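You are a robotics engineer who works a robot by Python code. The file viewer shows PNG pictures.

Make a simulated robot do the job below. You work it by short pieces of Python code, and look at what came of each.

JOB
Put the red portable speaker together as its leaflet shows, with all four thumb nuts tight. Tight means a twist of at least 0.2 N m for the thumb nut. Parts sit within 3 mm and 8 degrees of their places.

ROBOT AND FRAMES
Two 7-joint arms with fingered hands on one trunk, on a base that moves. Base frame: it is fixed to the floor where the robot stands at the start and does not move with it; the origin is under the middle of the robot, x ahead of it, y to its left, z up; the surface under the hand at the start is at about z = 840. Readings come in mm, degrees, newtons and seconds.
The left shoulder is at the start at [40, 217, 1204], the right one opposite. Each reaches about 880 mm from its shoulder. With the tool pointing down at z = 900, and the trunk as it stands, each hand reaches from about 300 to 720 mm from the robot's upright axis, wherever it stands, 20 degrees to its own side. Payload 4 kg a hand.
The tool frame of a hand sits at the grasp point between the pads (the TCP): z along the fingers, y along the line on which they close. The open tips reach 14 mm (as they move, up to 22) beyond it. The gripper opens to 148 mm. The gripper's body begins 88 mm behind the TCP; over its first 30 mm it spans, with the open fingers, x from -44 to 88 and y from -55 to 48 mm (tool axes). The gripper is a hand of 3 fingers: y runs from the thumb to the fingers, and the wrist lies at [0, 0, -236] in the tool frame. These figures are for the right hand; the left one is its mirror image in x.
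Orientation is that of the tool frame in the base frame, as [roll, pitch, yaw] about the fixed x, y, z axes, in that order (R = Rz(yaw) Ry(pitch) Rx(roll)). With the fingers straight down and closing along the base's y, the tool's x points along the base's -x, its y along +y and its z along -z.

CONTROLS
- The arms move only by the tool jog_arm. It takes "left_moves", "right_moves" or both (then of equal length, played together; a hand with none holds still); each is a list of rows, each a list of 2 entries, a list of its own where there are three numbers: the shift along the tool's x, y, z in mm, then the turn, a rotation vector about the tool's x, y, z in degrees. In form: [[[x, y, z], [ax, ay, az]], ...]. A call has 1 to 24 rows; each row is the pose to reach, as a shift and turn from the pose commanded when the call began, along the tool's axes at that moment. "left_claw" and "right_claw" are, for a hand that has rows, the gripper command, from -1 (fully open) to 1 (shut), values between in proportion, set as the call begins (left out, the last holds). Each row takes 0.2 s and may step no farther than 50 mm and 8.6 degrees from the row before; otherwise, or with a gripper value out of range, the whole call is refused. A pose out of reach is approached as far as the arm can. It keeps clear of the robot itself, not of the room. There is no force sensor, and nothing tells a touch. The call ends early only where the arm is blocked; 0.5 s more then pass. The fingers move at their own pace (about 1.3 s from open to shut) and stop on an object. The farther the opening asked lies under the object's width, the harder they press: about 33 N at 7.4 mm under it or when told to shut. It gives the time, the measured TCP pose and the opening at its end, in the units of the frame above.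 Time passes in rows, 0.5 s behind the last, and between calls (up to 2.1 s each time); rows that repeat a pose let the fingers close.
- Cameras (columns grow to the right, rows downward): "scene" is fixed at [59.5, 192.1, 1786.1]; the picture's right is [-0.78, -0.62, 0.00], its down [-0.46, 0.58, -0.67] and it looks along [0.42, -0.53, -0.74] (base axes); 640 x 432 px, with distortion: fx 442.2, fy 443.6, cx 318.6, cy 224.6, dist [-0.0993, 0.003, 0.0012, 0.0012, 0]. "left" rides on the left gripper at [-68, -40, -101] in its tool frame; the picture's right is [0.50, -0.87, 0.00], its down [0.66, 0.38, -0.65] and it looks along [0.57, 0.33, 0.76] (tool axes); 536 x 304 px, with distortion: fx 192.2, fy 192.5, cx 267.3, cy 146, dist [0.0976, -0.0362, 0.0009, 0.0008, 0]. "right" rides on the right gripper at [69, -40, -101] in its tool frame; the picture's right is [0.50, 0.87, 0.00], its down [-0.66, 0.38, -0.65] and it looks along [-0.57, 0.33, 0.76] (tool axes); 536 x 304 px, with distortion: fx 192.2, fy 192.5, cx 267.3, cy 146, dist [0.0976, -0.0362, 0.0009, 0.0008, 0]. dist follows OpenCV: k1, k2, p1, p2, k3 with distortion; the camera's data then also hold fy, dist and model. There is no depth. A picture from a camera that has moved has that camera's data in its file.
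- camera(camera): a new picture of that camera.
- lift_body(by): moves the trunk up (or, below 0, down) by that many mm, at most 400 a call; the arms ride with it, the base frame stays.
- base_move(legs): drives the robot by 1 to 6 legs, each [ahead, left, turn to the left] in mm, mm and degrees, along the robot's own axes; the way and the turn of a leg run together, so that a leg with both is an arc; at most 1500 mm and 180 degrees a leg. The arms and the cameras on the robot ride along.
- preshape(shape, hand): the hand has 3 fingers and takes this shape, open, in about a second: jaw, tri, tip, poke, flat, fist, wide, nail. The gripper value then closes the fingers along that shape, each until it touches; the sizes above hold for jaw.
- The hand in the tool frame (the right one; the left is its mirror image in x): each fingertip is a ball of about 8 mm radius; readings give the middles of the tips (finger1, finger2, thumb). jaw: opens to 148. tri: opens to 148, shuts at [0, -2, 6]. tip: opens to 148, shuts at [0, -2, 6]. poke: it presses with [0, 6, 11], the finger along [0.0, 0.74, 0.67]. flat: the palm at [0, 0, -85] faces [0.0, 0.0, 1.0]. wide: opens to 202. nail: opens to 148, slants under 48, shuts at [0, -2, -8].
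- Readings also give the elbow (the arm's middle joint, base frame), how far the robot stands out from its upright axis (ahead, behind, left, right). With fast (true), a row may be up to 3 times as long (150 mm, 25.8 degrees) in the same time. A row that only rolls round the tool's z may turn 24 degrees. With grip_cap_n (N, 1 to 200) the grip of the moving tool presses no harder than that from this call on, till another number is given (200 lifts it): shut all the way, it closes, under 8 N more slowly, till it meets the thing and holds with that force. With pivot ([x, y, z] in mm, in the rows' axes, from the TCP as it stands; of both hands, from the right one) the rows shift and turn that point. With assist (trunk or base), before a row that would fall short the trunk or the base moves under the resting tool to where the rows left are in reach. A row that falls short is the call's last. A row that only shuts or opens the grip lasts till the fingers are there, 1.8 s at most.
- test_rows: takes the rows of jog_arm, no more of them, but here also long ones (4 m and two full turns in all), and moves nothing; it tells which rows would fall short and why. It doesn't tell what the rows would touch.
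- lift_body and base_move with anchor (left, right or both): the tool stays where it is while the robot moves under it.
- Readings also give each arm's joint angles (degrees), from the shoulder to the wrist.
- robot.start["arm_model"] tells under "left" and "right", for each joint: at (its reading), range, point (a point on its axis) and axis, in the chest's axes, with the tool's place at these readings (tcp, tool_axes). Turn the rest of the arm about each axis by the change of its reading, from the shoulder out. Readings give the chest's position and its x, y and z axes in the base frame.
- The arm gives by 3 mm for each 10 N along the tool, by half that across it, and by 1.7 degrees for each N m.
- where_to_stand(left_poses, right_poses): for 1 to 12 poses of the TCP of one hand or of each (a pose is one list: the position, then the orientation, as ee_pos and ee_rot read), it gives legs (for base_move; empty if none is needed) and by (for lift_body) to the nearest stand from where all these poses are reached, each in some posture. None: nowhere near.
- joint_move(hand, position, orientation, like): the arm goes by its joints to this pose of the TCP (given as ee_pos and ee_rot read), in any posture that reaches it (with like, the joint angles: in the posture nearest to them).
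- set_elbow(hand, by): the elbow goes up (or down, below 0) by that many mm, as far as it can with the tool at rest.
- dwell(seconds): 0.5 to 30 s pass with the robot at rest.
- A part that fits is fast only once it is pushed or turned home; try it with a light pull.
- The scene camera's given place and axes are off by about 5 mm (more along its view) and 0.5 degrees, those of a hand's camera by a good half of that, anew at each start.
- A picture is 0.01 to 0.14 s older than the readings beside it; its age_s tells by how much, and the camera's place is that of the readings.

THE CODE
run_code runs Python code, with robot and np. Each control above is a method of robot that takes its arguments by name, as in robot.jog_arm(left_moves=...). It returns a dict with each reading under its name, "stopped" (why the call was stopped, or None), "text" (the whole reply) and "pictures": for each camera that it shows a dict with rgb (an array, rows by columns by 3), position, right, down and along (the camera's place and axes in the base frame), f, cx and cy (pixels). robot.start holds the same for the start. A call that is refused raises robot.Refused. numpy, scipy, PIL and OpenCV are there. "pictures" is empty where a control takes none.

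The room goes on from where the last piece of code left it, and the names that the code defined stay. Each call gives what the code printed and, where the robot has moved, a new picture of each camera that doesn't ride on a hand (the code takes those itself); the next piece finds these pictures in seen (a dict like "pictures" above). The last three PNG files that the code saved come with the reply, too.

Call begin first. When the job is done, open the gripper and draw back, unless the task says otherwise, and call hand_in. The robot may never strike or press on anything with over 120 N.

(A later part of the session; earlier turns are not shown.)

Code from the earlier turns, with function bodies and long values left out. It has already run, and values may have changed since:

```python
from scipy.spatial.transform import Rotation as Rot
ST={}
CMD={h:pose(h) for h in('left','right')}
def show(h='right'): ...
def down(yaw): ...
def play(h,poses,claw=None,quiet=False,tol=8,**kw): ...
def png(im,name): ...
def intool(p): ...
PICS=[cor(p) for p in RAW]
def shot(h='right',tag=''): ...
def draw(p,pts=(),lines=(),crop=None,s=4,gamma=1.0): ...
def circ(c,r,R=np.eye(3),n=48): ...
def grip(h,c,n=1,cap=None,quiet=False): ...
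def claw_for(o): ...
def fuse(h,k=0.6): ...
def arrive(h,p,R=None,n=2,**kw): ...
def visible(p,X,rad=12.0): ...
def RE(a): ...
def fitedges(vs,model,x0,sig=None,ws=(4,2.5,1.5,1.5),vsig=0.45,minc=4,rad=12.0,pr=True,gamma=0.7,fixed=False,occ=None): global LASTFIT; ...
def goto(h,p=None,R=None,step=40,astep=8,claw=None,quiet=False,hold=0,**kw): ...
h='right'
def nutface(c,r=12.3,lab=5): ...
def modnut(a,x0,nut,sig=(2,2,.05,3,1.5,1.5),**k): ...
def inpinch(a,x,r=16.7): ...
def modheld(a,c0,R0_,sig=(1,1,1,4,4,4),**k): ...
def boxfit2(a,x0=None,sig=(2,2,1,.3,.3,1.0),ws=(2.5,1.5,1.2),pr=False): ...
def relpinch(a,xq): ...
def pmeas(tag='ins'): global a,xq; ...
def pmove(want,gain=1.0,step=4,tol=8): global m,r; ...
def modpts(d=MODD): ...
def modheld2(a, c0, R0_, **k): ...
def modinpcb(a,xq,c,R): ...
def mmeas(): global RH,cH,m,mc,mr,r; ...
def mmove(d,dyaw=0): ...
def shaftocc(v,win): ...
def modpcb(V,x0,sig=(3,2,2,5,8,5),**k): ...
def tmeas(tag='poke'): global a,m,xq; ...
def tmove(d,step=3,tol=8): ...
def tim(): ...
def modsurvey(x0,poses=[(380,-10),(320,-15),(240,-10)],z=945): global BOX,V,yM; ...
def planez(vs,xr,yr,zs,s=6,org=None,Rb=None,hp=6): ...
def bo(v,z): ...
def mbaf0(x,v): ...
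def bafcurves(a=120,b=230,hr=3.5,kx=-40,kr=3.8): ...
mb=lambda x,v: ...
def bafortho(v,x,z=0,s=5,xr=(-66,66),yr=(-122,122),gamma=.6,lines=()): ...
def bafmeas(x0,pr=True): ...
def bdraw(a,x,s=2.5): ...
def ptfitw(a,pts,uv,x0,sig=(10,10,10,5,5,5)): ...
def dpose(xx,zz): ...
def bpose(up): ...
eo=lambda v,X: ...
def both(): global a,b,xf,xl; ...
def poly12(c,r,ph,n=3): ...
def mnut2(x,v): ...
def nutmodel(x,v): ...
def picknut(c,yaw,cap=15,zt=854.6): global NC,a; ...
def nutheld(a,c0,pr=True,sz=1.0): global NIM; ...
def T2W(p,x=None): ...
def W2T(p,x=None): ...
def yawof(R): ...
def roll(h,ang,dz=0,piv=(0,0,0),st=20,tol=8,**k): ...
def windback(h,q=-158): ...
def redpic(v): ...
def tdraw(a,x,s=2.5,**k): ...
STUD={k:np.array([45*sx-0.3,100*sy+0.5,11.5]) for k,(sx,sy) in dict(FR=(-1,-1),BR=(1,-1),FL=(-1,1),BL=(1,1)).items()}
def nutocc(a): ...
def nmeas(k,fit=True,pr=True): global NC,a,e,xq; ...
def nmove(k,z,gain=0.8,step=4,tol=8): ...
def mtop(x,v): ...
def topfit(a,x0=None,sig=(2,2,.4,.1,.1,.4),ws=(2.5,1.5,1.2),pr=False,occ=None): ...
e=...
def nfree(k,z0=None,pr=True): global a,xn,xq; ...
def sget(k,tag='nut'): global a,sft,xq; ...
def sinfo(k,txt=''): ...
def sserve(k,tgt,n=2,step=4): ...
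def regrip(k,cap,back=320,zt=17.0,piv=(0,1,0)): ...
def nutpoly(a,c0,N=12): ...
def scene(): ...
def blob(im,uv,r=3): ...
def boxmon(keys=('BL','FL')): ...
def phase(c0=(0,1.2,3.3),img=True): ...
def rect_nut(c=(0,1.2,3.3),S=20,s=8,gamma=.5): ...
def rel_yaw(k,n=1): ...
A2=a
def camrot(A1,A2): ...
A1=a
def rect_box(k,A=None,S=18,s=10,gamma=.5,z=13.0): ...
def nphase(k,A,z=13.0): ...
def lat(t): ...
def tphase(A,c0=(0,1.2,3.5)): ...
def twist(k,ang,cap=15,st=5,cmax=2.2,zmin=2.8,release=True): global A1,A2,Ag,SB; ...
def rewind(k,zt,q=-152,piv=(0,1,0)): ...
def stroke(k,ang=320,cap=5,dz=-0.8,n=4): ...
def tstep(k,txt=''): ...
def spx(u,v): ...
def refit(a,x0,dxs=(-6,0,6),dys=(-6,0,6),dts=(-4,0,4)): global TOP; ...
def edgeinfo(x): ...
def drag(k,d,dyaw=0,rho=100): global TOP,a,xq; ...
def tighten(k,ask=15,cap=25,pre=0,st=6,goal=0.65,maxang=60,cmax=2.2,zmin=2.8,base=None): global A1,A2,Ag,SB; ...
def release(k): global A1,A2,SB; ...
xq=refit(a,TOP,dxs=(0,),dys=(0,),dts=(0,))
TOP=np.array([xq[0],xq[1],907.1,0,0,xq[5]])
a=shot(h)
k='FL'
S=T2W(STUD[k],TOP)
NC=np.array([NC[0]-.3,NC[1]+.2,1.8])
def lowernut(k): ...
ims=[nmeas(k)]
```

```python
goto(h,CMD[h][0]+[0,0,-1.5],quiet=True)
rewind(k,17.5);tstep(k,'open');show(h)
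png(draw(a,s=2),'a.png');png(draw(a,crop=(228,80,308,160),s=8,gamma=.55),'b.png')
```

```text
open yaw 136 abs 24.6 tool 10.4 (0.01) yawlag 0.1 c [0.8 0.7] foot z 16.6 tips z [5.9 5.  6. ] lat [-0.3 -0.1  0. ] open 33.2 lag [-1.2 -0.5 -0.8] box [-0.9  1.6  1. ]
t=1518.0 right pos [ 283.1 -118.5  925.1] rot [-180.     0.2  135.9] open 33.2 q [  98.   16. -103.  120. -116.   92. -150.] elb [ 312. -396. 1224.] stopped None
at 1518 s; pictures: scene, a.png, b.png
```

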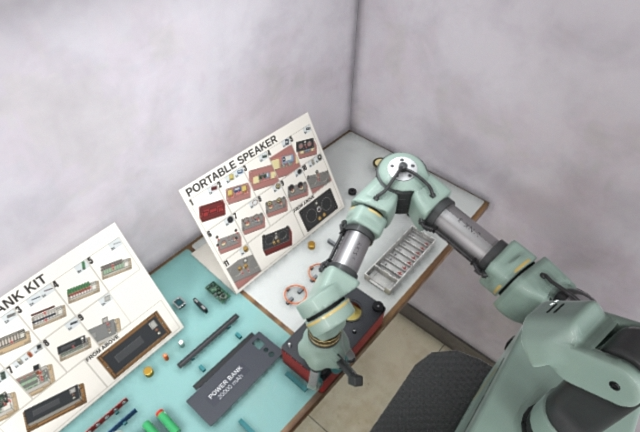

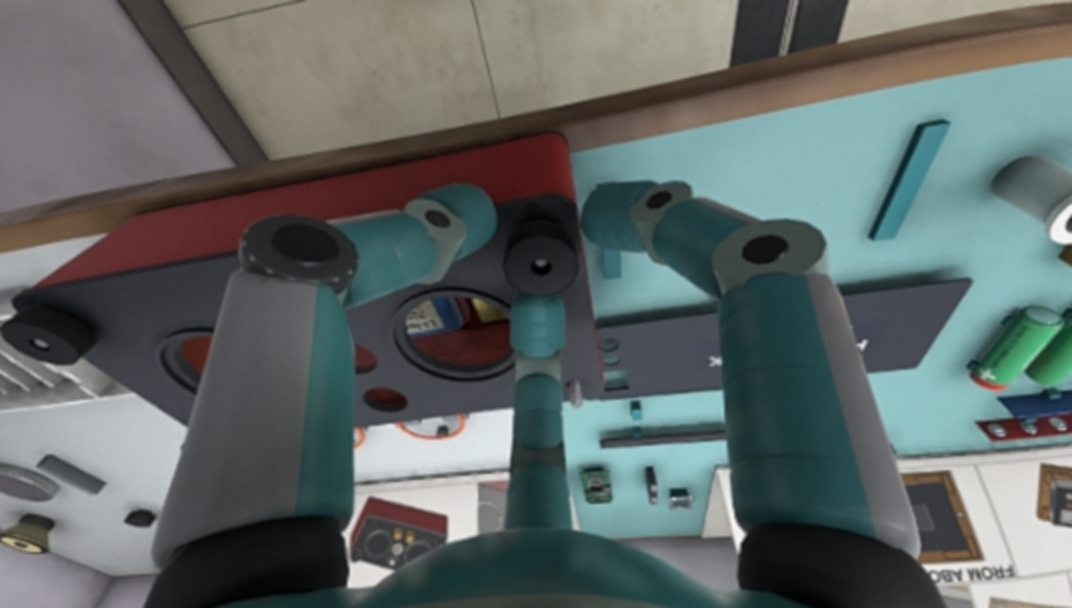

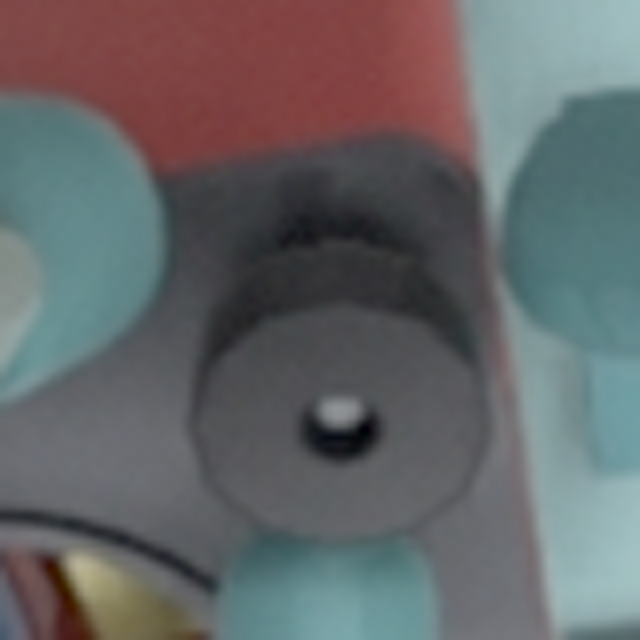

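```python
def stroke(k,ang=320,cap=6,dz=-0.8,n=4,ask=17):
    grip(h,claw_for(ask),n=4,cap=cap,quiet=True);tstep(k,'grip');ims=[draw(a,crop=(228,80,308,160),s=4,gamma=.55)]
    for j in range(n):
        roll(h,ang/n,dz=dz/n,piv=[-0.3,1.2,0],st=15);tstep(k,'turn')
    return ims+[draw(a,crop=(228,80,308,160),s=4,gamma=.55)]
TOP=TOP+[-.3,.5,0,0,0,.4]
ims=stroke(k,320,cap=7,dz=-.3)
rewind(k,16.8);ims+=stroke(k,320,cap=7,dz=-.5)[1:]
rewind(k,16.6);ims+=stroke(k,320,cap=7,dz=-.4)[1:]
png(np.hstack(ims),'a.png');show(h)
```

```text
grip yaw 136 abs 15.8 tool 1.6 (0.07) yawlag 0.1 c [-2.2  2.3] foot z 16.9 tips z [5.6 6.1 5.5] lat [-0.8  1.4  0.9] open 24.1 lag [-1.  -0.4 -1. ] box [-0.5  1.2  0.6]
turn yaw 56 abs 1.5 tool 27.3 (0.02) yawlag 0.3 c [-2.5  2.1] foot z 16.7 tips z [5.5 6.1 5.5] lat [-0.7  1.4  0.9] open 24.5 lag [-1.1 -0.7 -0.5] box [-0.8 -0.3  0.5]
turn yaw -24 abs 20.0 tool 25.8 (0.07) yawlag 0.2 c [-1.2  2.1] foot z 17.5 tips z [4.3 6.  4.5] lat [-0.3  0.4 -0.1] open 25.7 lag [-1.6 -0.9  0.8] box [-0.7  0.3 -0.3]
turn yaw -104 abs 9.4 tool 25.2 (0.08) yawlag -0.1 c [-1.1  1.5] foot z 17.5 tips z [4.3 6.  5.2] lat [-0.3  0.4  0.1] open 25.8 lag [-1.2 -0.2  0.2] box [0.9 0.3 0.7]
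turn yaw 176 abs 27.0 tool 22.8 (0.05) yawlag -0.1 c [-0.8  1.9] foot z 18.2 tips z [5.9 5.4 5.2] lat [-0.5 -0.9  0.1] open 24.2 lag [-1.3  0.9  1.1] box [-1.5  2.3 -0. ]
grip yaw 142 abs 18.5 tool 10.3 (0.02) yawlag -0.2 c [0.3 1.6] foot z 16.5 tips z [5.3 5.8 5. ] lat [ 0.4  1.7 -0.1] open 24.6 lag [-0.4  0.6 -1.1] box [-1.5  3.   0.3]
turn yaw 62 abs 12.6 tool 14.4 (0.05) yawlag 0.1 c [-1.   2.3] foot z 18.2 tips z [5.3 6.2 5. ] lat [ 0.4  0.  -0.1] open 24.5 lag [-0.8 -0.6 -1.5] box [-0.3 -0.1 -1. ]
turn yaw -18 abs 29.7 tool 11.5 (0.06) yawlag -0.2 c [-1.1  2.1] foot z 18.9 tips z [5.3 5.6 5. ] lat [ 0.4  0.3 -0.1] open 23.9 lag [-1.  -0.9 -0.4] box [-0.9 -1.3 -0.6]
turn yaw -98 abs 19.8 tool 11.6 (0.07) yawlag -0.2 c [-0.6  1.6] foot z 17.4 tips z [5.3 4.7 5. ] lat [ 0.4  0.6 -0.1] open 23.3 lag [-2.3 -0.9  0.5] box [-0.5 -0.7 -0.4]
turn yaw -178 abs 12.0 tool 13.7 (0.08) yawlag -0.2 c [-0.8  1.6] foot z 19.3 tips z [5.3 6.3 4.9] lat [0.4 0.4 0.7] open 24.9 lag [-1.1 -0.1  0.1] box [ 0.9 -1.3 -0.7]
grip yaw 142 abs 27.5 tool 19.7 (0.06) yawlag -0.1 c [-0.1  2.2] foot z 13.9 tips z [4.4 2.8 4.1] lat [1.2 0.7 0. ] open 23.5 lag [-0.1 -0.   0. ] box [-1.8  2.3  1. ]
turn yaw 62 abs 28.5 tool 0.7 (0.07) yawlag -0.2 c [-0.1  0.6] foot z 14.3 tips z [4.3 1.9 5.4] lat [ 4.1 -0.4  0.3] open 19.8 lag [-1.8 -1.   1.5] box [-0.8  1.8 -0.4]
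turn yaw -18 abs 25.8 tool 8.0 (0.14) yawlag 0.2 c [0.9 0.3] foot z 15.4 tips z [4.7 5.  5.3] lat [ 0.5 -0.1 -0.4] open 16.9 lag [-3.4  2.   1.6] box [ 0.4 -0.7  0.7]
turn yaw -98 abs 9.0 tool 1.3 (0.19) yawlag 0.1 c [ 0.7 -0.1] foot z 11.8 tips z [6.3 5.5 4.2] lat [-0.1 -1.   0.4] open 19.0 lag [-0.9  1.  -0.6] box [-0.1  0.3 -0.2]
code245:16: RuntimeWarning: invalid value encountered in scalar divide
  zc=(w*dev*np.exp(12j*th)).sum()/w.sum()
turn yaw -178 abs nan tool nan (nan) yawlag -0.1 c [-0.1  0.5] foot z 11.3 tips z [6.3 5.5 6.3] lat [-0.1 -1.  -0.4] open 17.7 lag [-1.2  1.1  0.4] box [-1.5  1.   0.2]
t=1563.8 right pos [ 287.3 -118.8  920.9] rot [-179.8   -0.2 -177.8] open 17.7 q [  76.   17.  -78.  120. -145.  130.  141.] elb [ 305. -392. 1096.] stopped None
at 1564 s; pictures: scene, a.png
```

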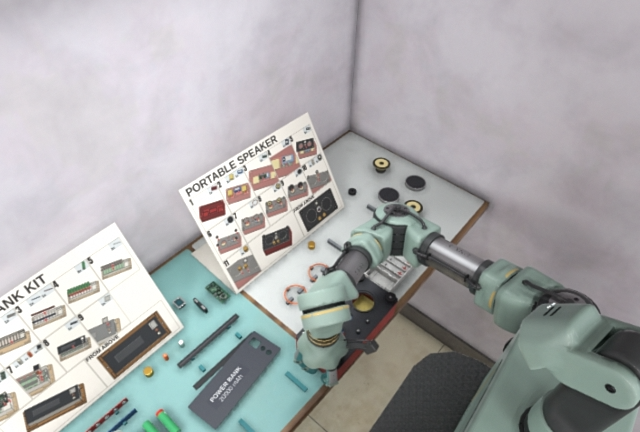

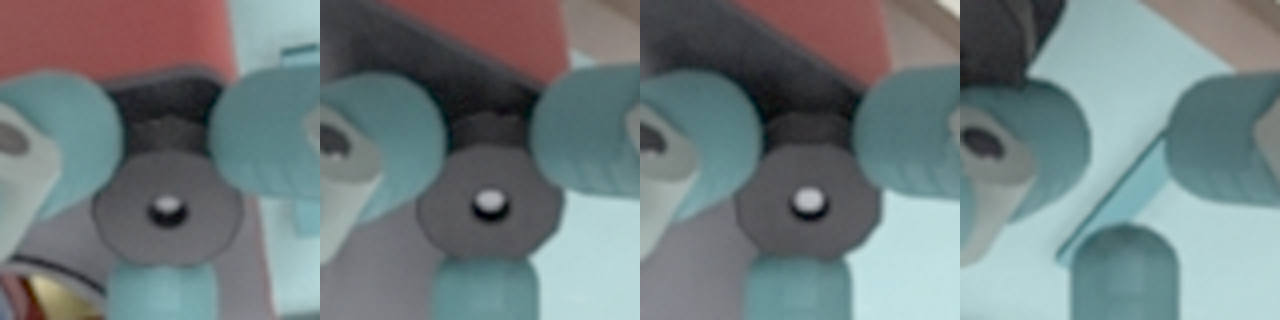

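```python
a=shot(h);s=scene()
png(draw(s,crop=(220,250,430,430),s=5),'a.png');png(draw(a,s=2),'b.png');print(a['tips'],a['tp'],CMD[h][0])
ims=[draw(A,s=1) for A in PICS[-7:-1]];png(np.vstack([np.hstack(ims[:2]),np.hstack(ims[2:4]),np.hstack(ims[4:])]),'c.png')
```

```text
[[ 14.1   8.    6.3]
 [-14.2   9.3   5.5]
 [ -0.4 -15.2   6.3]] [ 287.5 -119.4  920.8] [ 288.8 -120.5  920.4]
at 1564 s; pictures: a.png, b.png, c.png
```

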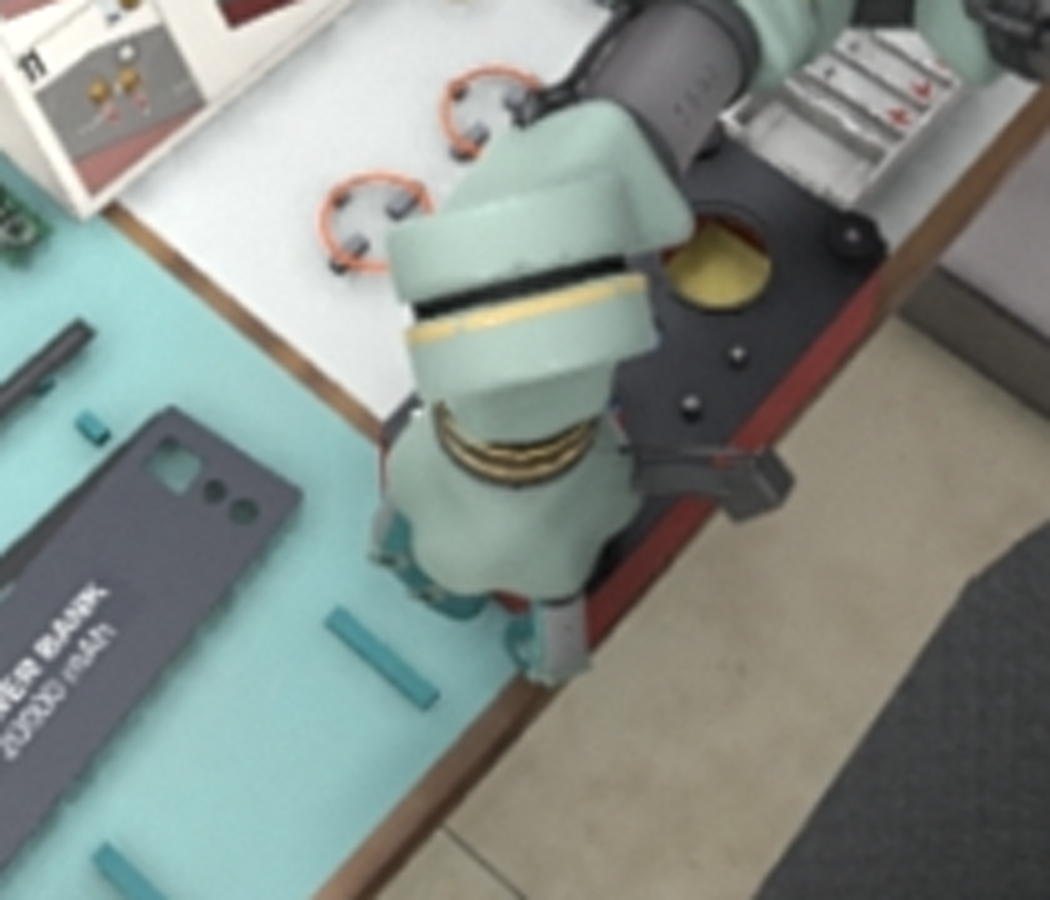

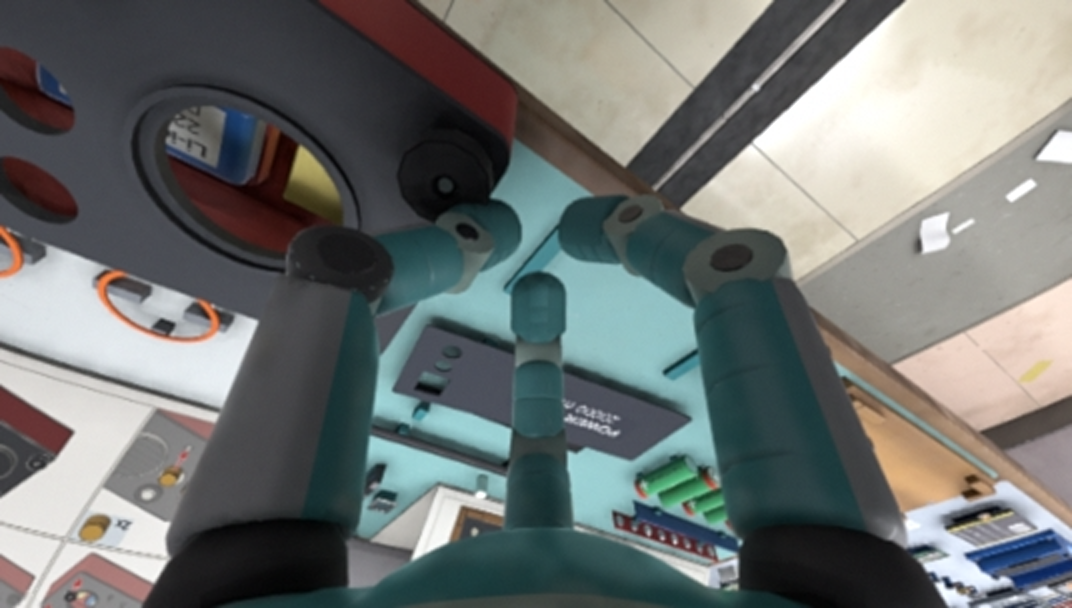

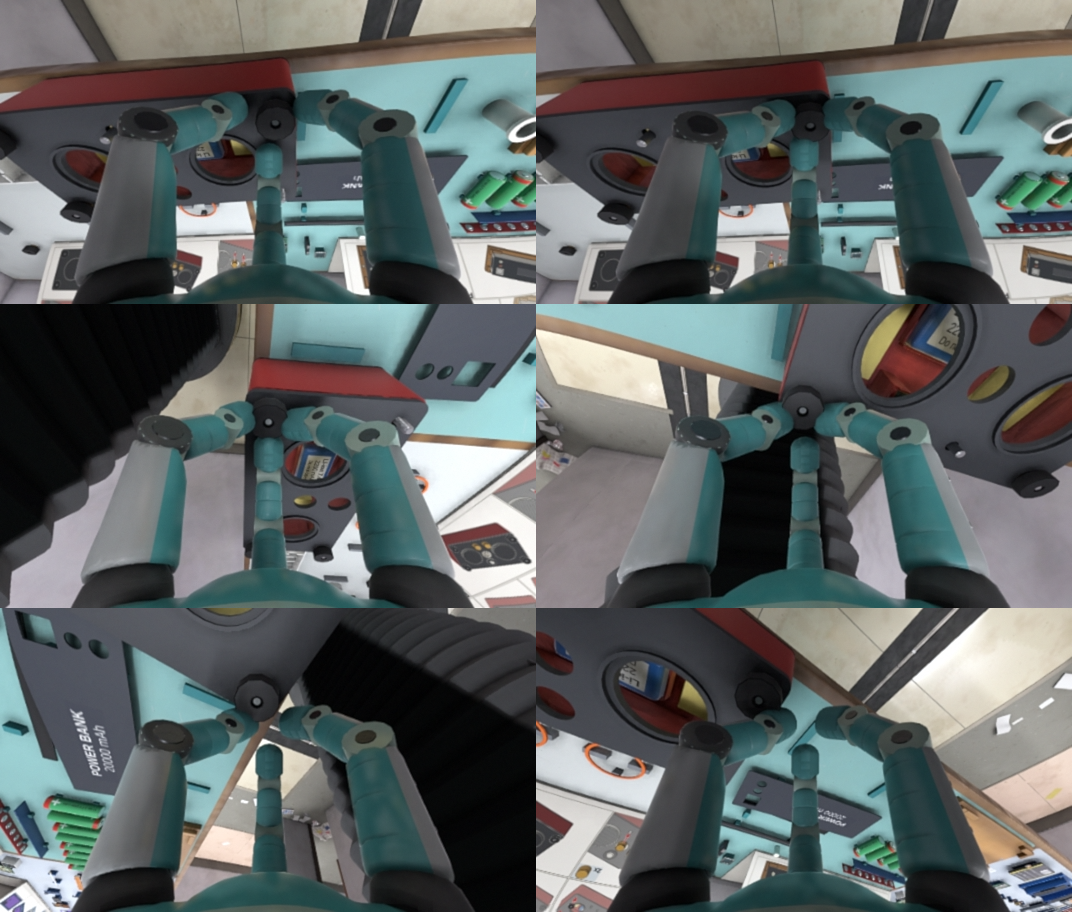

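```python
goto(h,CMD[h][0]+[0,3,0],quiet=True);goto(h,CMD[h][0]+[0,0,20],step=5,quiet=True,tol=15);goto(h,CMD[h][0]+[0,0,50],step=15,quiet=True)
roll(h,-110);roll(h,-120);goto(h,[300,-140,975],quiet=True)
a=shot(h);xq=refit(a,[325,-250,907.1,0,0,-2],dxs=(-6,0,6),dys=(-6,0,6),dts=(-3,0,3));TOP=np.array([xq[0],xq[1],907.1,0,0,xq[5]]);edgeinfo(TOP)
png(tdraw(a,xq,s=2),'a.png');png(draw(scene(),crop=(220,230,450,430),s=4),'b.png');show(h)
```

```text
170 0.18 [ 319.6 -258.1  907.     0.5   -0.1   -2.8]
169 0.18 [ 319.6 -258.2  907.     0.5   -0.2   -2.8]
170 0.19 [ 319.6 -258.2  907.     0.5   -0.1   -2.9]
corners inside edge by [-2, -4, 118, 117] centre 57
t=1571.0 right pos [ 298.8 -141.4  973.8] rot [179.8   0.4  52.5] open 18.5 q [ 106.   21. -101.  120. -108.   94.  -74.] elb [ 296. -416. 1259.] stopped None
at 1571 s; pictures: scene, a.png, b.png
```

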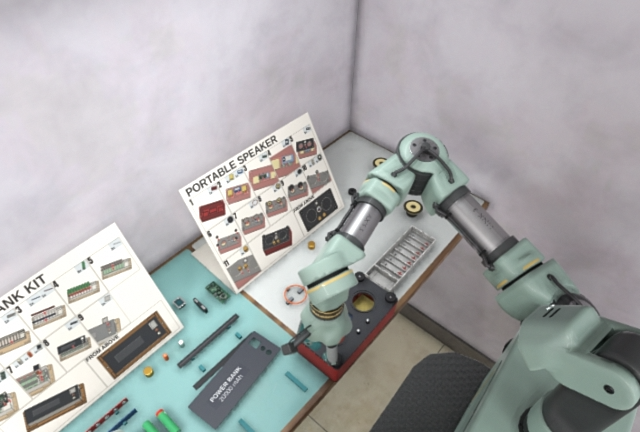

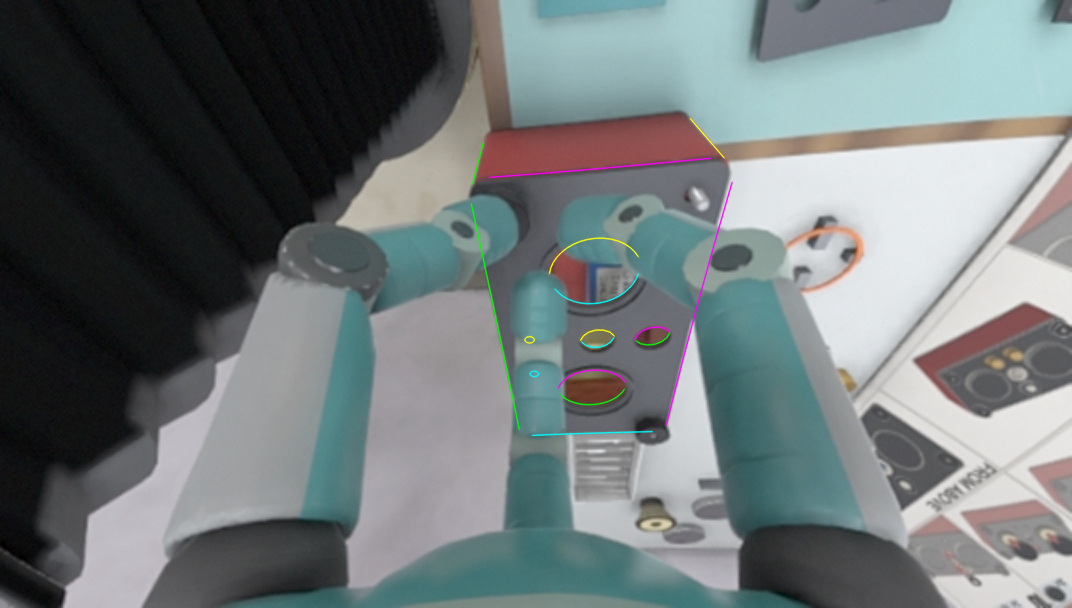

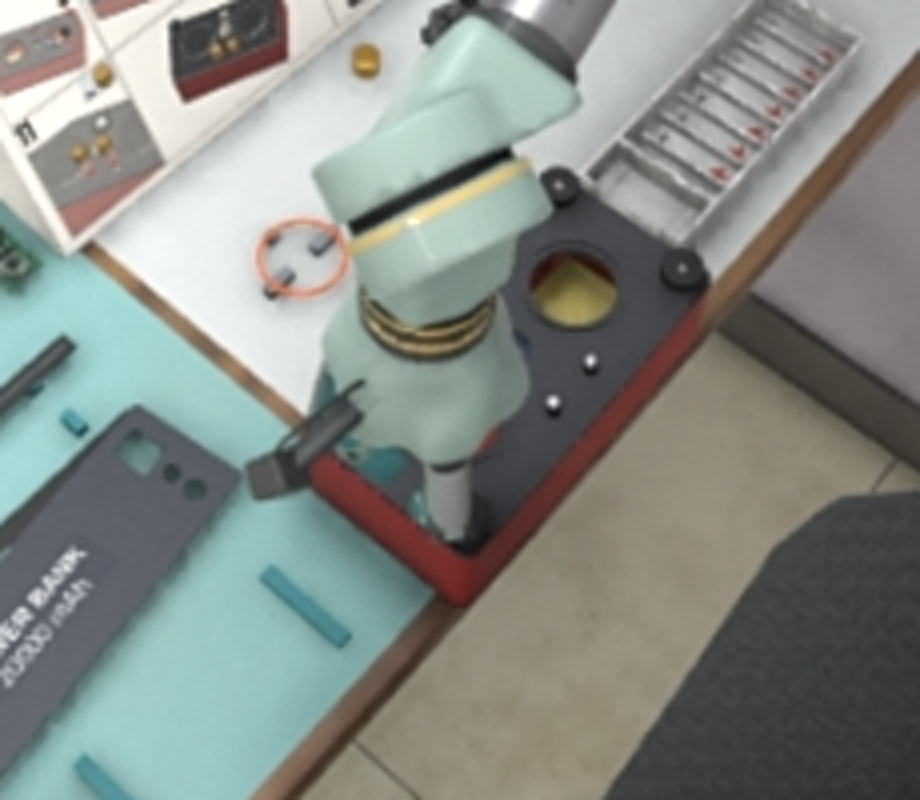

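```python
BZ=907.1
def nutc(a,ztop,c0=None):
    """nut's top centre in the tool frame, given its height"""
    pt=intool(a);z=(np.array([a['tp'][0],a['tp'][1],ztop])-a['tp'])@a['tR'][:,2]
    c0=((T2W(STUD[k]*[1,1,0],TOP)*[1,1,0]+[0,0,ztop]-a['tp'])@a['tR']) if c0 is None else np.array([c0[0],c0[1],z])
    best=[]
    for d in ((0,0),(2.5,0),(-2.5,0),(0,2.5),(0,-2.5)):
        c,_=fitedges([pt],lambda x_,v:[circ(x_[:3],3.25,n=16),circ(x_[:3],12.9,n=36)],c0+[*d,0],sig=(3,3,.05),ws=(3,2,1.2),rad=8.5,pr=False,minc=2.5,gamma=.5)
        best.append((LASTFIT['n']/(LASTFIT['med']+.2),c,LASTFIT['n']))
    b=max(best,key=lambda b:b[0]);return b[1],b[2]
def nserve(k,ht,zt,n=3,tgt=(-0.4,1.2),step=4):
    """ht: nut top above the baffle, zt: TCP above the baffle"""
    global a
    for i in range(n+1):
        a=shot(h);c,m=nutc(a,BZ+ht);d=a['tR']@np.r_[c[:2]-tgt,0];d[2]=BZ+zt-a['tp'][2]
        if i==n or np.abs(d).max()<0.5: break
        goto(h,CMD[h][0]+d*[.85,.85,.7],quiet=True,step=step)
    print('serve c',c.round(1),'n',m,'tcp above baffle %.1f'%(a['tp'][2]-BZ),'lag',(a['tp']-CMD[h][0]).round(1));return c
def tstep(k,txt=''):
    global a
    a=shot(h);ph,q,c=tphase(a,(-.4,1.2,3.0));y=yawof(a['cmd'][1])
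    r=dict(ab=(ph-y)%30,c=c,s=[0,0,a['tp'][2]-BZ],tz=a['tips'][:,2],yl=(yawof(a['tR'])-y+180)%360-180,op=a['opening'],n=LASTFIT['n'],lat=lat(a['tips']),rr=np.hypot(*np.array(a['tips'])[:,:2].T))
    print(txt,'yaw %.0f abs %.1f tool %.1f (%.2f) yawlag %.1f'%(y,r['ab'],ph,q,r['yl']),'c',c[:2].round(1),'n',r['n'],'z %.1f'%r['s'][2],'tips z',r['tz'],'lat',r['lat'].round(1),'r',r['rr'].round(1),'open',a['opening'],'lag',(a['tp']-CMD[h][0]).round(1))
    return r
def shifting(r,r0): return np.linalg.norm((r['c']-r0['c'])[:2])>2.3 or r['tz'].min()<2.9 or np.abs(r['lat']).max()>4.0 or r['rr'].mean()<r0['rr'].mean()-1.5
def stroke(k,ang=320,cap=7,dz=-0.4,n=8,ask=17):
    grip(h,claw_for(ask),n=4,cap=cap,quiet=True);r0=tstep(k,'grip');ims=[draw(a,crop=(228,80,308,160),s=4,gamma=.55)]
    if r0['tz'].min()<3.3: raise RuntimeError('finger pressed up')
    for j in range(n):
        roll(h,ang/n,dz=dz/n,piv=[-0.3,1.2,0],st=14);r=tstep(k,'turn')
        if shifting(r,r0): raise RuntimeError('grip shifting')
        if r['s'][2]<15.6: goto(h,CMD[h][0]+[0,0,.5],quiet=True)
        if r['s'][2]>17.8: goto(h,CMD[h][0]+[0,0,-.5],quiet=True)
    return ims+[draw(a,crop=(228,80,308,160),s=4,gamma=.55)]
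def rewind(k,ht,zt,q=-152,piv=(0,1,0)):
    play(h,[CMD[h]]*3,claw=claw_for(34),quiet=True,tol=20)
    goto(h,CMD[h][0]+[0,0,3],quiet=True)
    for i in range(3):
        d=(q-ST[h+'_joint angles'][6])
        if abs(d)<8: break
        roll(h,d*(1.05 if abs(d)>60 else 1),piv=piv,st=23)
    goto(h,CMD[h][0]+[0,0,-1.5],quiet=True)
    nserve(k,ht,zt)
grip(h,claw_for(40),n=2,quiet=True);fuse(h,.7)
S=T2W(STUD[k]*[1,1,0],TOP);goto(h,S+[0,0,45],down(130),quiet=True,step=20);show(h)
nserve(k,14,42,n=1);nserve(k,14,26,n=2,step=6);grip(h,claw_for(34),n=2,quiet=True);nserve(k,14,16.8)
png(draw(a,crop=(228,80,308,160),s=8,gamma=.55),'a.png')
```

```text
t=1574.5 right pos [ 278.6 -153.7  952.2] rot [179.8  -0.4 130. ] open 40.3 q [ 109.   22. -108.  125. -106.   84. -145.] elb [ 290. -423. 1273.] stopped None
serve c [-0.8  0.4 29.8] n 54 tcp above baffle 43.8 lag [0.3 0.6 0.6]
serve c [-0.8  1.1 13.3] n 50 tcp above baffle 27.3 lag [ 0.5 -0.   0.4]
serve c [-0.2  1.   4.2] n 51 tcp above baffle 18.1 lag [ 0.8 -0.   1.8]
at 1580 s; pictures: scene, a.png
```

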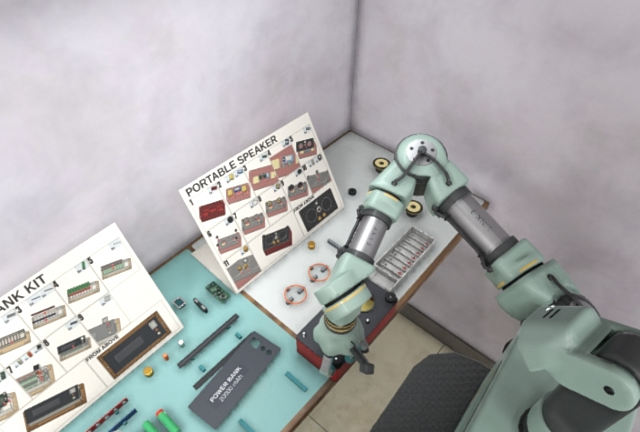

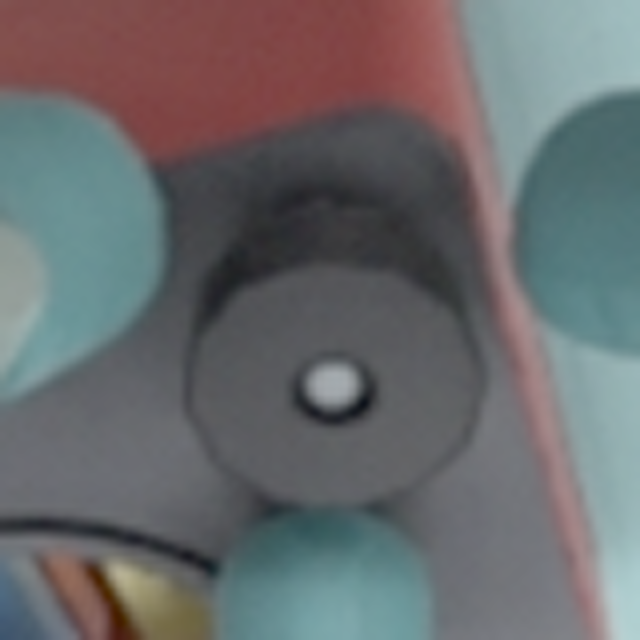

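```python
s=sget(k);print(s,xq-TOP,LASTFIT,a['tips'],a['tp'][2]-BZ)
def nutfree3(a,c0):
    pt=intool(a)
    c,_=fitedges([pt],lambda x_,v:[circ(x_[:3],3.25,n=16),circ(x_[:3],12.9,n=36),circ(x_[:3]+[0,0,8.5],12.9,n=36)[[-6,-5,-4,-3,-2,-1]]],c0,sig=(3,3,3),ws=(2,1.5,1.2),rad=8.5,pr=False,minc=2.5,gamma=.5);return c
ims=[draw(A,crop=(253,103,283,133),s=10,gamma=.55) for A in (PICS[556],PICS[578],PICS[609],a)]
png(np.hstack(ims),'a.png');png(tdraw(a,xq,s=2),'b.png')
```

```text
[ 1.  -0.5 17.4] [-1.3 -0.4  0.4  0.2  0.   0.6] {'sd': array([0.1, 0.1, 0.1, 0.1, 0.1, 0.1]), 'n': np.int64(113), 'med': np.float64(0.23523918610589112)} [[ 22.1  13.7   6.6]
 [-22.6  12.1   6.2]
 [  0.  -25.3   6.8]] 18.141440073708395
at 1580 s; pictures: a.png, b.png
```

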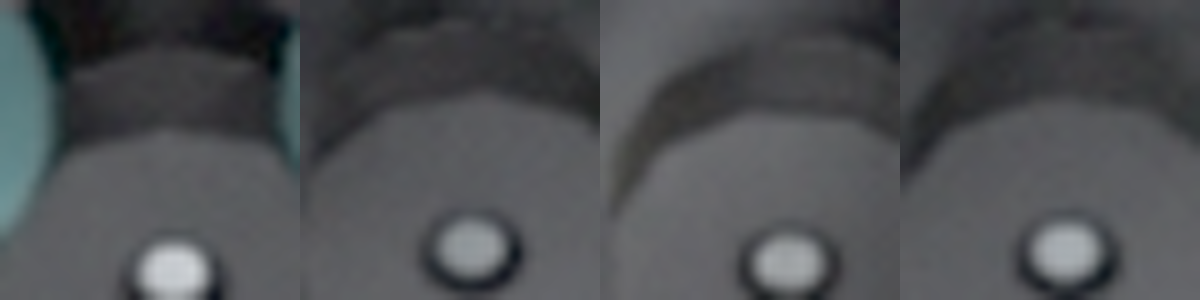

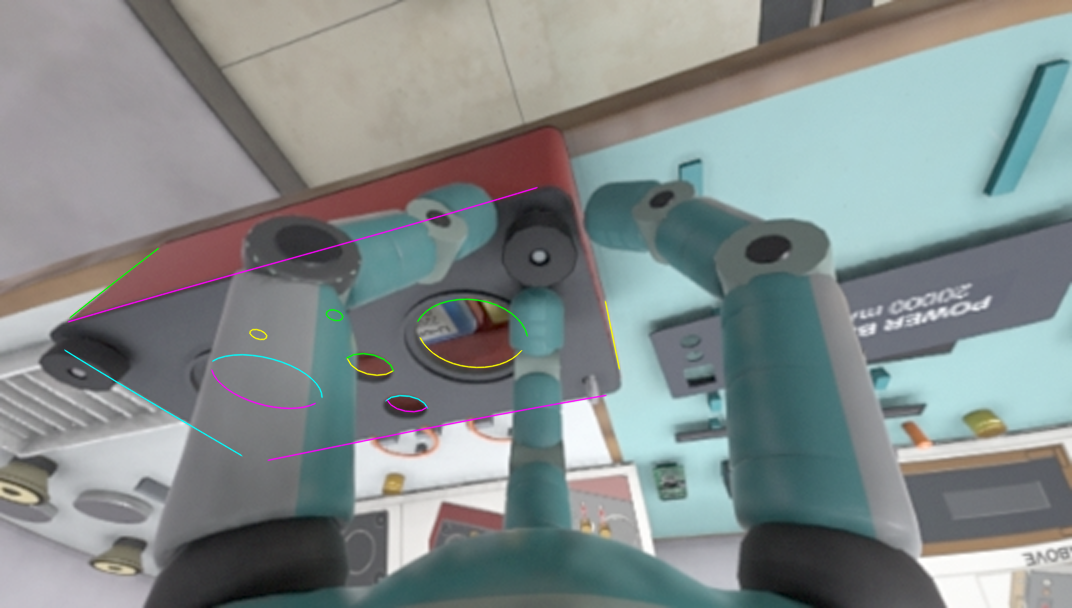

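```python
def tighten(k,ask=15,cap=25,pre=0,st=7,goal=0.6,maxang=300,pst=18):
    global A1,A2,Ag,SB
    yl0=tstep(k,'open')['yl']
    grip(h,claw_for(ask),n=3,cap=6,quiet=True);grip(h,claw_for(ask),n=2,cap=cap,quiet=True)
    r0=tstep(k,'grip');Ag=a;done=0;yl=[];base=[r0['yl'],yl0];r=r0
    while done<maxang and ST[h+'_joint angles'][6]<160:
        loaded=np.abs(r['lat']).max()>1.9 or (yl and yl[-1]-np.mean(base)>0.3)
        d=pst if (done<pre and not loaded) else st
        roll(h,d,piv=[-0.3,1.2,0],st=10,tol=20);done+=d;r=tstep(k,'%4d'%done);yl.append(r['yl'])
        if shifting(r,r0): print('stop: grip shifting');return [rect_nut()]
        if r['s'][2]>17.0: goto(h,CMD[h][0]+[0,0,-0.4],quiet=True)
        if r['s'][2]<15.0: goto(h,CMD[h][0]+[0,0,0.4],quiet=True)
        if len(yl)>1 and np.mean(yl[-2:])-np.mean(base)>=goal: print('goal');break
    return release(k)
nserve(k,13.3,16.4,n=2)
png(np.hstack(tighten(k,pre=300,maxang=200)),'a.png')
```

```text
serve c [-0.7  1.4  3.6] n 54 tcp above baffle 16.9 lag [-0.4  0.5  1.3]
open yaw 130 abs 12.0 tool 22.0 (0.06) yawlag -0.0 c [-0.3  1.1] n 54 z 16.9 tips z [6.6 6.2 6.8] lat [0.8 0.8 0. ] r [26.  25.6 25.3] open 32.5 lag [-0.4  0.5  1.3]
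grip yaw 130 abs 12.1 tool 22.1 (0.08) yawlag -0.0 c [-0.7  1.4] n 41 z 16.7 tips z [4.  5.  4.7] lat [0.4 0.  0.3] r [17.7 18.7 17.2] open 22.0 lag [0.1 0.4 1.1]
  18 yaw 112 abs 24.1 tool 16.1 (0.06) yawlag 0.1 c [-0.4  1.5] n 42 z 16.5 tips z [5.  5.  4.7] lat [-0.8 -1.3  0.3] r [17.1 17.9 17.2] open 22.0 lag [1.4 1.2 0.9]
  36 yaw 94 abs 14.8 tool 18.8 (0.08) yawlag 0.0 c [-0.2  1.1] n 41 z 15.6 tips z [5.3 5.6 4.7] lat [ 0.3 -0.1  0.3] r [18.5 18.4 17.2] open 21.2 lag [-0.6  1.1  0. ]
  54 yaw 76 abs 3.4 tool 19.4 (0.04) yawlag -0.0 c [-0.5  1.6] n 41 z 15.3 tips z [4.8 5.4 4.7] lat [ 0.9 -0.4  0.3] r [17.7 18.8 17.2] open 21.3 lag [ 0.2  1.9 -0.3]
  72 yaw 58 abs 17.9 tool 15.9 (0.07) yawlag -0.1 c [-0.5  1.4] n 40 z 15.7 tips z [5.7 5.4 4.7] lat [-0.1 -0.4  0.3] r [17.2 18.8 17.2] open 21.3 lag [-0.2  1.2  0.2]
  90 yaw 40 abs 8.1 tool 18.1 (0.07) yawlag -0.0 c [0.1 1.7] n 41 z 16.6 tips z [5.7 5.4 4.7] lat [-0.1 -0.4  0.3] r [17.2 18.8 17.2] open 21.3 lag [-0.2  1.8  1. ]
 108 yaw 22 abs 26.6 tool 18.6 (0.04) yawlag -0.0 c [0.1 1.7] n 41 z 15.5 tips z [5.7 5.4 4.7] lat [-0.1 -0.4  0.3] r [17.2 18.8 17.2] open 21.3 lag [ 0.8  1.3 -0.1]
 126 yaw 4 abs 12.5 tool 16.5 (0.05) yawlag 0.1 c [-0.2  1.7] n 41 z 16.6 tips z [4.9 5.4 4.7] lat [-0.3 -0.4  0.3] r [18.4 18.8 17.2] open 21.3 lag [0.7 1.2 1. ]
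 144 yaw -14 abs 0.8 tool 16.8 (0.08) yawlag 0.2 c [-0.6  0.9] n 40 z 15.8 tips z [4.9 5.4 4.7] lat [-0.3 -0.4  0.3] r [18.4 18.8 17.2] open 21.3 lag [-0.1  1.8  0.2]
 162 yaw -32 abs 22.6 tool 20.6 (0.05) yawlag -0.1 c [-0.7  0.8] n 42 z 15.2 tips z [5.1 5.4 4.7] lat [ 0.2 -0.4  0.3] r [17.9 18.8 17.2] open 21.4 lag [-0.1  1.3 -0.3]
 180 yaw -50 abs 7.5 tool 17.5 (0.05) yawlag -0.1 c [-0.5  1.2] n 42 z 16.5 tips z [5.1 5.4 4.7] lat [-0.4 -0.4  0.3] r [17.8 18.8 17.2] open 21.9 lag [0.6 1.  1. ]
 198 yaw -68 abs 27.2 tool 19.2 (0.05) yawlag -0.0 c [-0.6  1.2] n 44 z 15.4 tips z [5.6 5.4 4.7] lat [ 0.5 -0.4  0.3] r [17.3 18.8 17.2] open 21.9 lag [ 0.1  2.  -0.2]
 216 yaw -86 abs 11.0 tool 15.0 (0.04) yawlag 0.1 c [-0.3  0.9] n 40 z 16.2 tips z [4.8 4.4 4.7] lat [-1.2 -0.3  0.3] r [17.7 17.  17.2] open 21.9 lag [-0.9  0.9  0.7]
open yaw -86 abs 11.4 tool 15.4 (0.04) yawlag 0.2 c [-0.7  0.4] n 54 z 16.0 tips z [5.4 5.5 5.5] lat [-1.2 -0.7 -0.4] r [24.7 25.2 23.8] open 33.0 lag [-0.7  0.7  0.4]
springback [-0.03 -0.01 -0.13  0.56  0.39  0.94] n 127 -> N m -0.08
at 1597 s; pictures: scene, a.png
```

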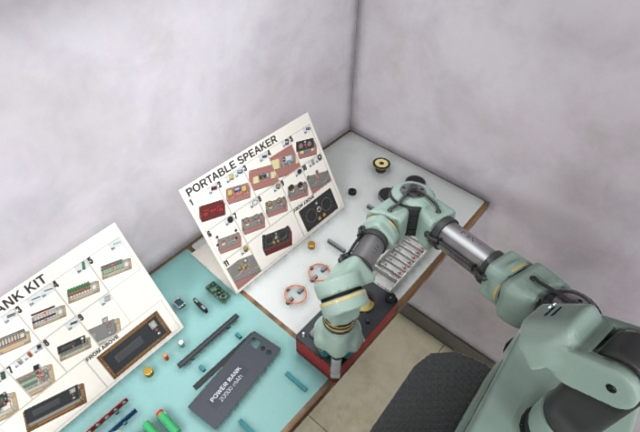

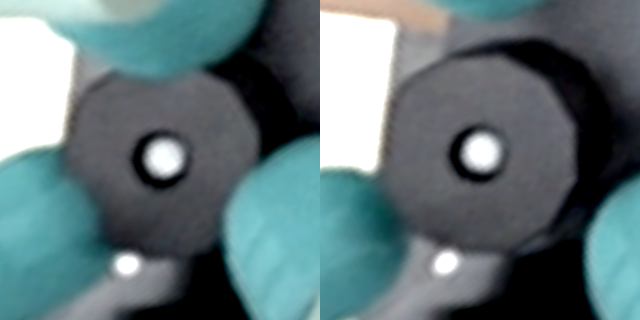

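```python
rewind(k,13.1,16.2)
png(np.hstack(tighten(k,pre=300,maxang=320)),'a.png')
```

```text
serve c [-1.   1.3  3.3] n 47 tcp above baffle 16.4 lag [0.4 1.2 1.4]
open yaw 132 abs 9.8 tool 22.2 (0.07) yawlag -0.1 c [-0.8  1.2] n 54 z 16.4 tips z [6.3 5.3 5.6] lat [ 0.2  0.5 -0.3] r [25.5 25.1 25.2] open 34.4 lag [0.4 1.2 1.4]
grip yaw 132 abs 11.5 tool 23.9 (0.09) yawlag -0.1 c [-1.1  1.3] n 44 z 15.2 tips z [5.  5.1 5.1] lat [1.  0.5 0.1] r [17.3 17.4 15.5] open 21.7 lag [0.9 0.7 0.1]
  18 yaw 114 abs 15.2 tool 9.6 (0.08) yawlag 0.2 c [-0.1  1.5] n 41 z 15.2 tips z [4.7 5.3 5.1] lat [-1.6 -3.1  0.1] r [18.1 16.7 15.5] open 20.8 lag [0.6 0.2 0.2]
  25 yaw 107 abs 24.0 tool 11.4 (0.04) yawlag 0.3 c [-0.2  1.2] n 40 z 15.9 tips z [4.6 5.3 5.1] lat [-1.3 -3.1  0.1] r [16.4 16.7 15.5] open 20.8 lag [-0.4  1.4  0.9]
  32 yaw 100 abs 2.7 tool 13.1 (0.06) yawlag 0.4 c [-0.3  1.2] n 39 z 15.9 tips z [4.9 5.1 5.1] lat [-0.8 -0.8  0.1] r [16.9 16.9 15.5] open 20.8 lag [-1.   0.7  0.9]
  39 yaw 93 abs 14.3 tool 17.7 (0.07) yawlag 0.4 c [-0.6  1.1] n 39 z 16.8 tips z [5.3 4.5 5.1] lat [0.5 0.1 0.1] r [16.1 16.2 15.5] open 20.7 lag [0.4 0.9 1.7]
  46 yaw 86 abs 19.1 tool 15.5 (0.09) yawlag 0.3 c [-0.2  1.6] n 37 z 16.1 tips z [5.3 4.5 5.1] lat [0.5 0.1 0.1] r [16.1 16.2 15.5] open 20.7 lag [-0.7  0.7  1. ]
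  53 yaw 79 abs 27.4 tool 16.8 (0.09) yawlag 0.6 c [-0.3  1.6] n 38 z 16.8 tips z [5.3 4.5 5.1] lat [0.5 0.1 0.1] r [16.1 16.2 15.5] open 20.7 lag [-0.3  1.1  1.8]
  60 yaw 72 abs 28.4 tool 10.8 (0.11) yawlag 0.4 c [-0.4  1.6] n 36 z 15.6 tips z [4.4 5.4 5.1] lat [-0.4 -0.6  0.1] r [16.4 16.8 15.5] open 21.0 lag [-1.1  0.3  0.5]
goal
open yaw 72 abs 29.3 tool 11.7 (0.04) yawlag 0.1 c [0.3 0.9] n 54 z 15.7 tips z [5.7 5.5 6.6] lat [ 0.7 -0.5 -0.1] r [24.  24.3 23.9] open 33.2 lag [-0.3  0.4  0.7]
springback [ 0.13  0.32  0.25 -0.42  0.32 -0.13] n 62 -> N m 0.14
at 1613 s; pictures: scene, a.png
```

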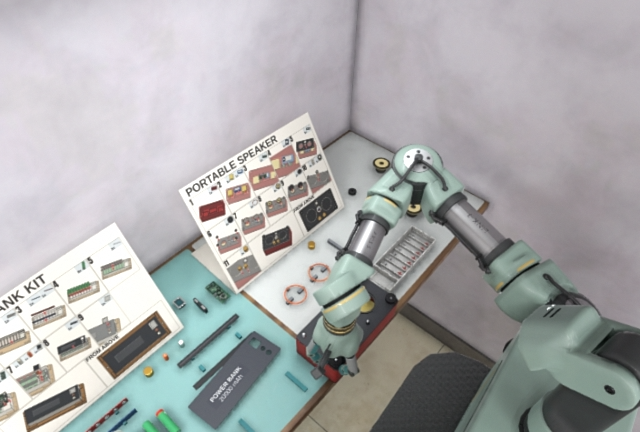

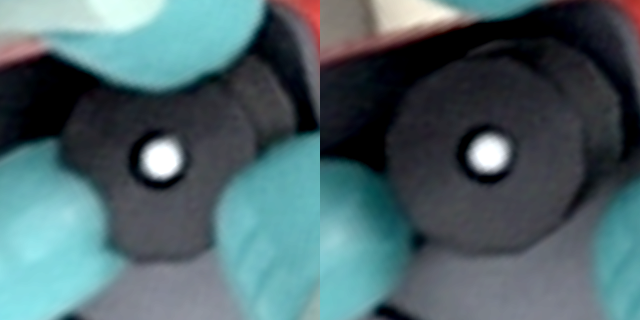

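```python
roll(h,-44,piv=[-0.3,1.2,0],st=15);roll(h,4,piv=[-0.3,1.2,0]);nserve(k,13.0,16.1,n=2)
png(np.hstack(tighten(k,ask=13,cap=25,st=6,goal=0.75,maxang=48)),'a.png')
```

```text
serve c [0.3 1.5 2.7] n 50 tcp above baffle 15.7 lag [-0.1 -0.7  1. ]
open yaw 112 abs 29.7 tool 22.1 (0.04) yawlag 0.3 c [0.1 1.7] n 54 z 15.7 tips z [5.7 5.5 6.6] lat [ 0.7 -0.5 -0.1] r [24.  24.3 23.9] open 33.2 lag [-0.1 -0.7  1. ]
grip yaw 112 abs 29.1 tool 21.5 (0.05) yawlag 0.2 c [-0.8  1.9] n 41 z 15.3 tips z [4.9 4.8 5.5] lat [0.5 0.3 0.3] r [17.8 18.4 16.2] open 21.5 lag [-0.  -1.   0.6]
   6 yaw 106 abs 28.9 tool 15.3 (0.07) yawlag -0.1 c [-0.1  1.9] n 41 z 15.4 tips z [4.8 5.2 5.5] lat [-1.5 -1.2  0.3] r [18.9 17.7 16.2] open 21.5 lag [ 1.7 -0.4  0.6]
  12 yaw 100 abs 1.1 tool 11.5 (0.07) yawlag 0.2 c [0.5 1.8] n 39 z 15.2 tips z [5.1 4.5 5.5] lat [-1.9 -3.1  0.3] r [18.  18.  16.2] open 21.7 lag [ 1.  -0.2  0.5]
  18 yaw 94 abs 2.7 tool 7.1 (0.05) yawlag 0.3 c [0.7 2.2] n 39 z 15.7 tips z [5.  5.5 5.4] lat [-3.9 -2.8 -0.2] r [18.8 17.  15.1] open 22.0 lag [ 1.3 -1.   1. ]
  24 yaw 88 abs 8.2 tool 6.6 (0.05) yawlag 0.2 c [0.5 2.1] n 40 z 15.5 tips z [5.5 5.  5. ] lat [-2.4 -1.2 -0.2] r [18.5 17.4 15.4] open 21.5 lag [0.9 0.8 0.7]
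  30 yaw 82 abs 14.9 tool 7.3 (0.05) yawlag 0.3 c [0.5 2.3] n 37 z 15.3 tips z [4.5 5.  5. ] lat [-1.9 -1.2 -0.2] r [18.2 17.4 15.4] open 21.5 lag [0.5 1.4 0.6]
  36 yaw 76 abs 23.7 tool 10.1 (0.07) yawlag 0.4 c [0.1 2.3] n 38 z 15.9 tips z [5.4 4.9 5. ] lat [-1.1 -0.6 -0.2] r [18.1 17.3 15.4] open 21.4 lag [-0.4  0.6  1.1]
  42 yaw 70 abs 29.2 tool 9.6 (0.05) yawlag 0.4 c [-0.2  2.1] n 41 z 16.0 tips z [5.4 4.9 5. ] lat [-1.1 -0.6 -0.2] r [18.1 17.3 15.4] open 21.4 lag [-0.   0.3  1.2]
  48 yaw 64 abs 4.8 tool 9.2 (0.07) yawlag 0.7 c [-0.2  2. ] n 39 z 16.2 tips z [5.  4.7 5. ] lat [ 0.2 -0.  -0.2] r [18.5 18.6 15.4] open 21.4 lag [-0.   0.7  1.5]
open yaw 64 abs 2.8 tool 7.2 (0.05) yawlag 0.3 c [-0.1  2. ] n 54 z 15.8 tips z [5.8 6.  6.1] lat [-0.2  0.6  0. ] r [23.8 24.6 24.5] open 31.8 lag [-0.3  0.2  1.1]
springback [-0.06  0.    0.3  -0.83  0.33  0.85] n 62 -> N m 0.18
at 1626 s; pictures: scene, a.png
```

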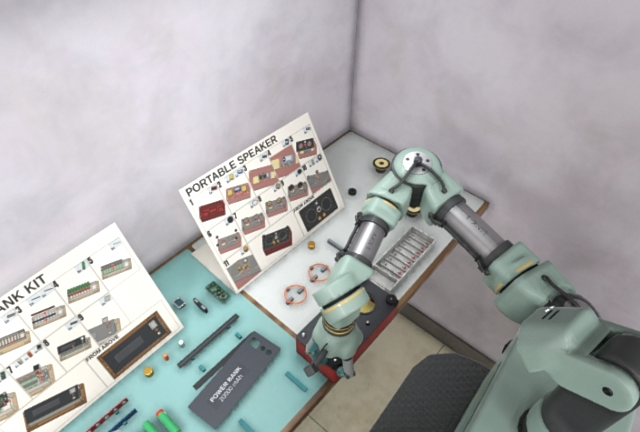

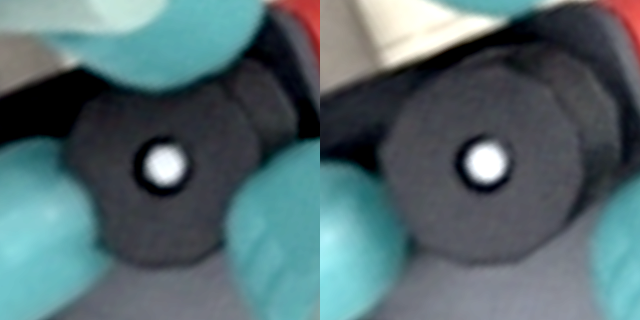

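```python
def boxsb(A1,A2):
    global TOP
    out=[]
    x2=topfit(A2,sig=(3,3,1,.3,.3,1.5),ws=(4,2.5,1.5,1.2))
    for A in (A1,A2):
        both=lambda v,X,x:~(visible(dict(v,tips=A1['tips']),X,13)&visible(dict(v,tips=A2['tips']),X,13))
        x=topfit(A,x2,sig=(3,3,1,.3,.3,1.5),occ=both);Rr=RE(x[3:6]).T@A['tR'];out.append((Rr,LASTFIT['n'],LASTFIT['sd'][5]))
    rv=np.degrees(Rot.from_matrix(out[0][0].T@out[1][0]).as_rotvec());print('box-fit springback',np.array2string(rv,precision=2),[o[1:] for o in out],'box',x2.round(1));return x2
x2=boxsb(A1,A2)
png(np.vstack([draw(A1,s=2),draw(A2,s=2)]),'a.png')
```

```text
box-fit springback [0.04 0.09 0.49] [(np.int64(149), np.float64(0.04814300242314447)), (np.int64(148), np.float64(0.04852609050199267))] box [ 315.8 -256.2  907.6    0.6   -0.6   -4.1]
at 1626 s; pictures: a.png
```

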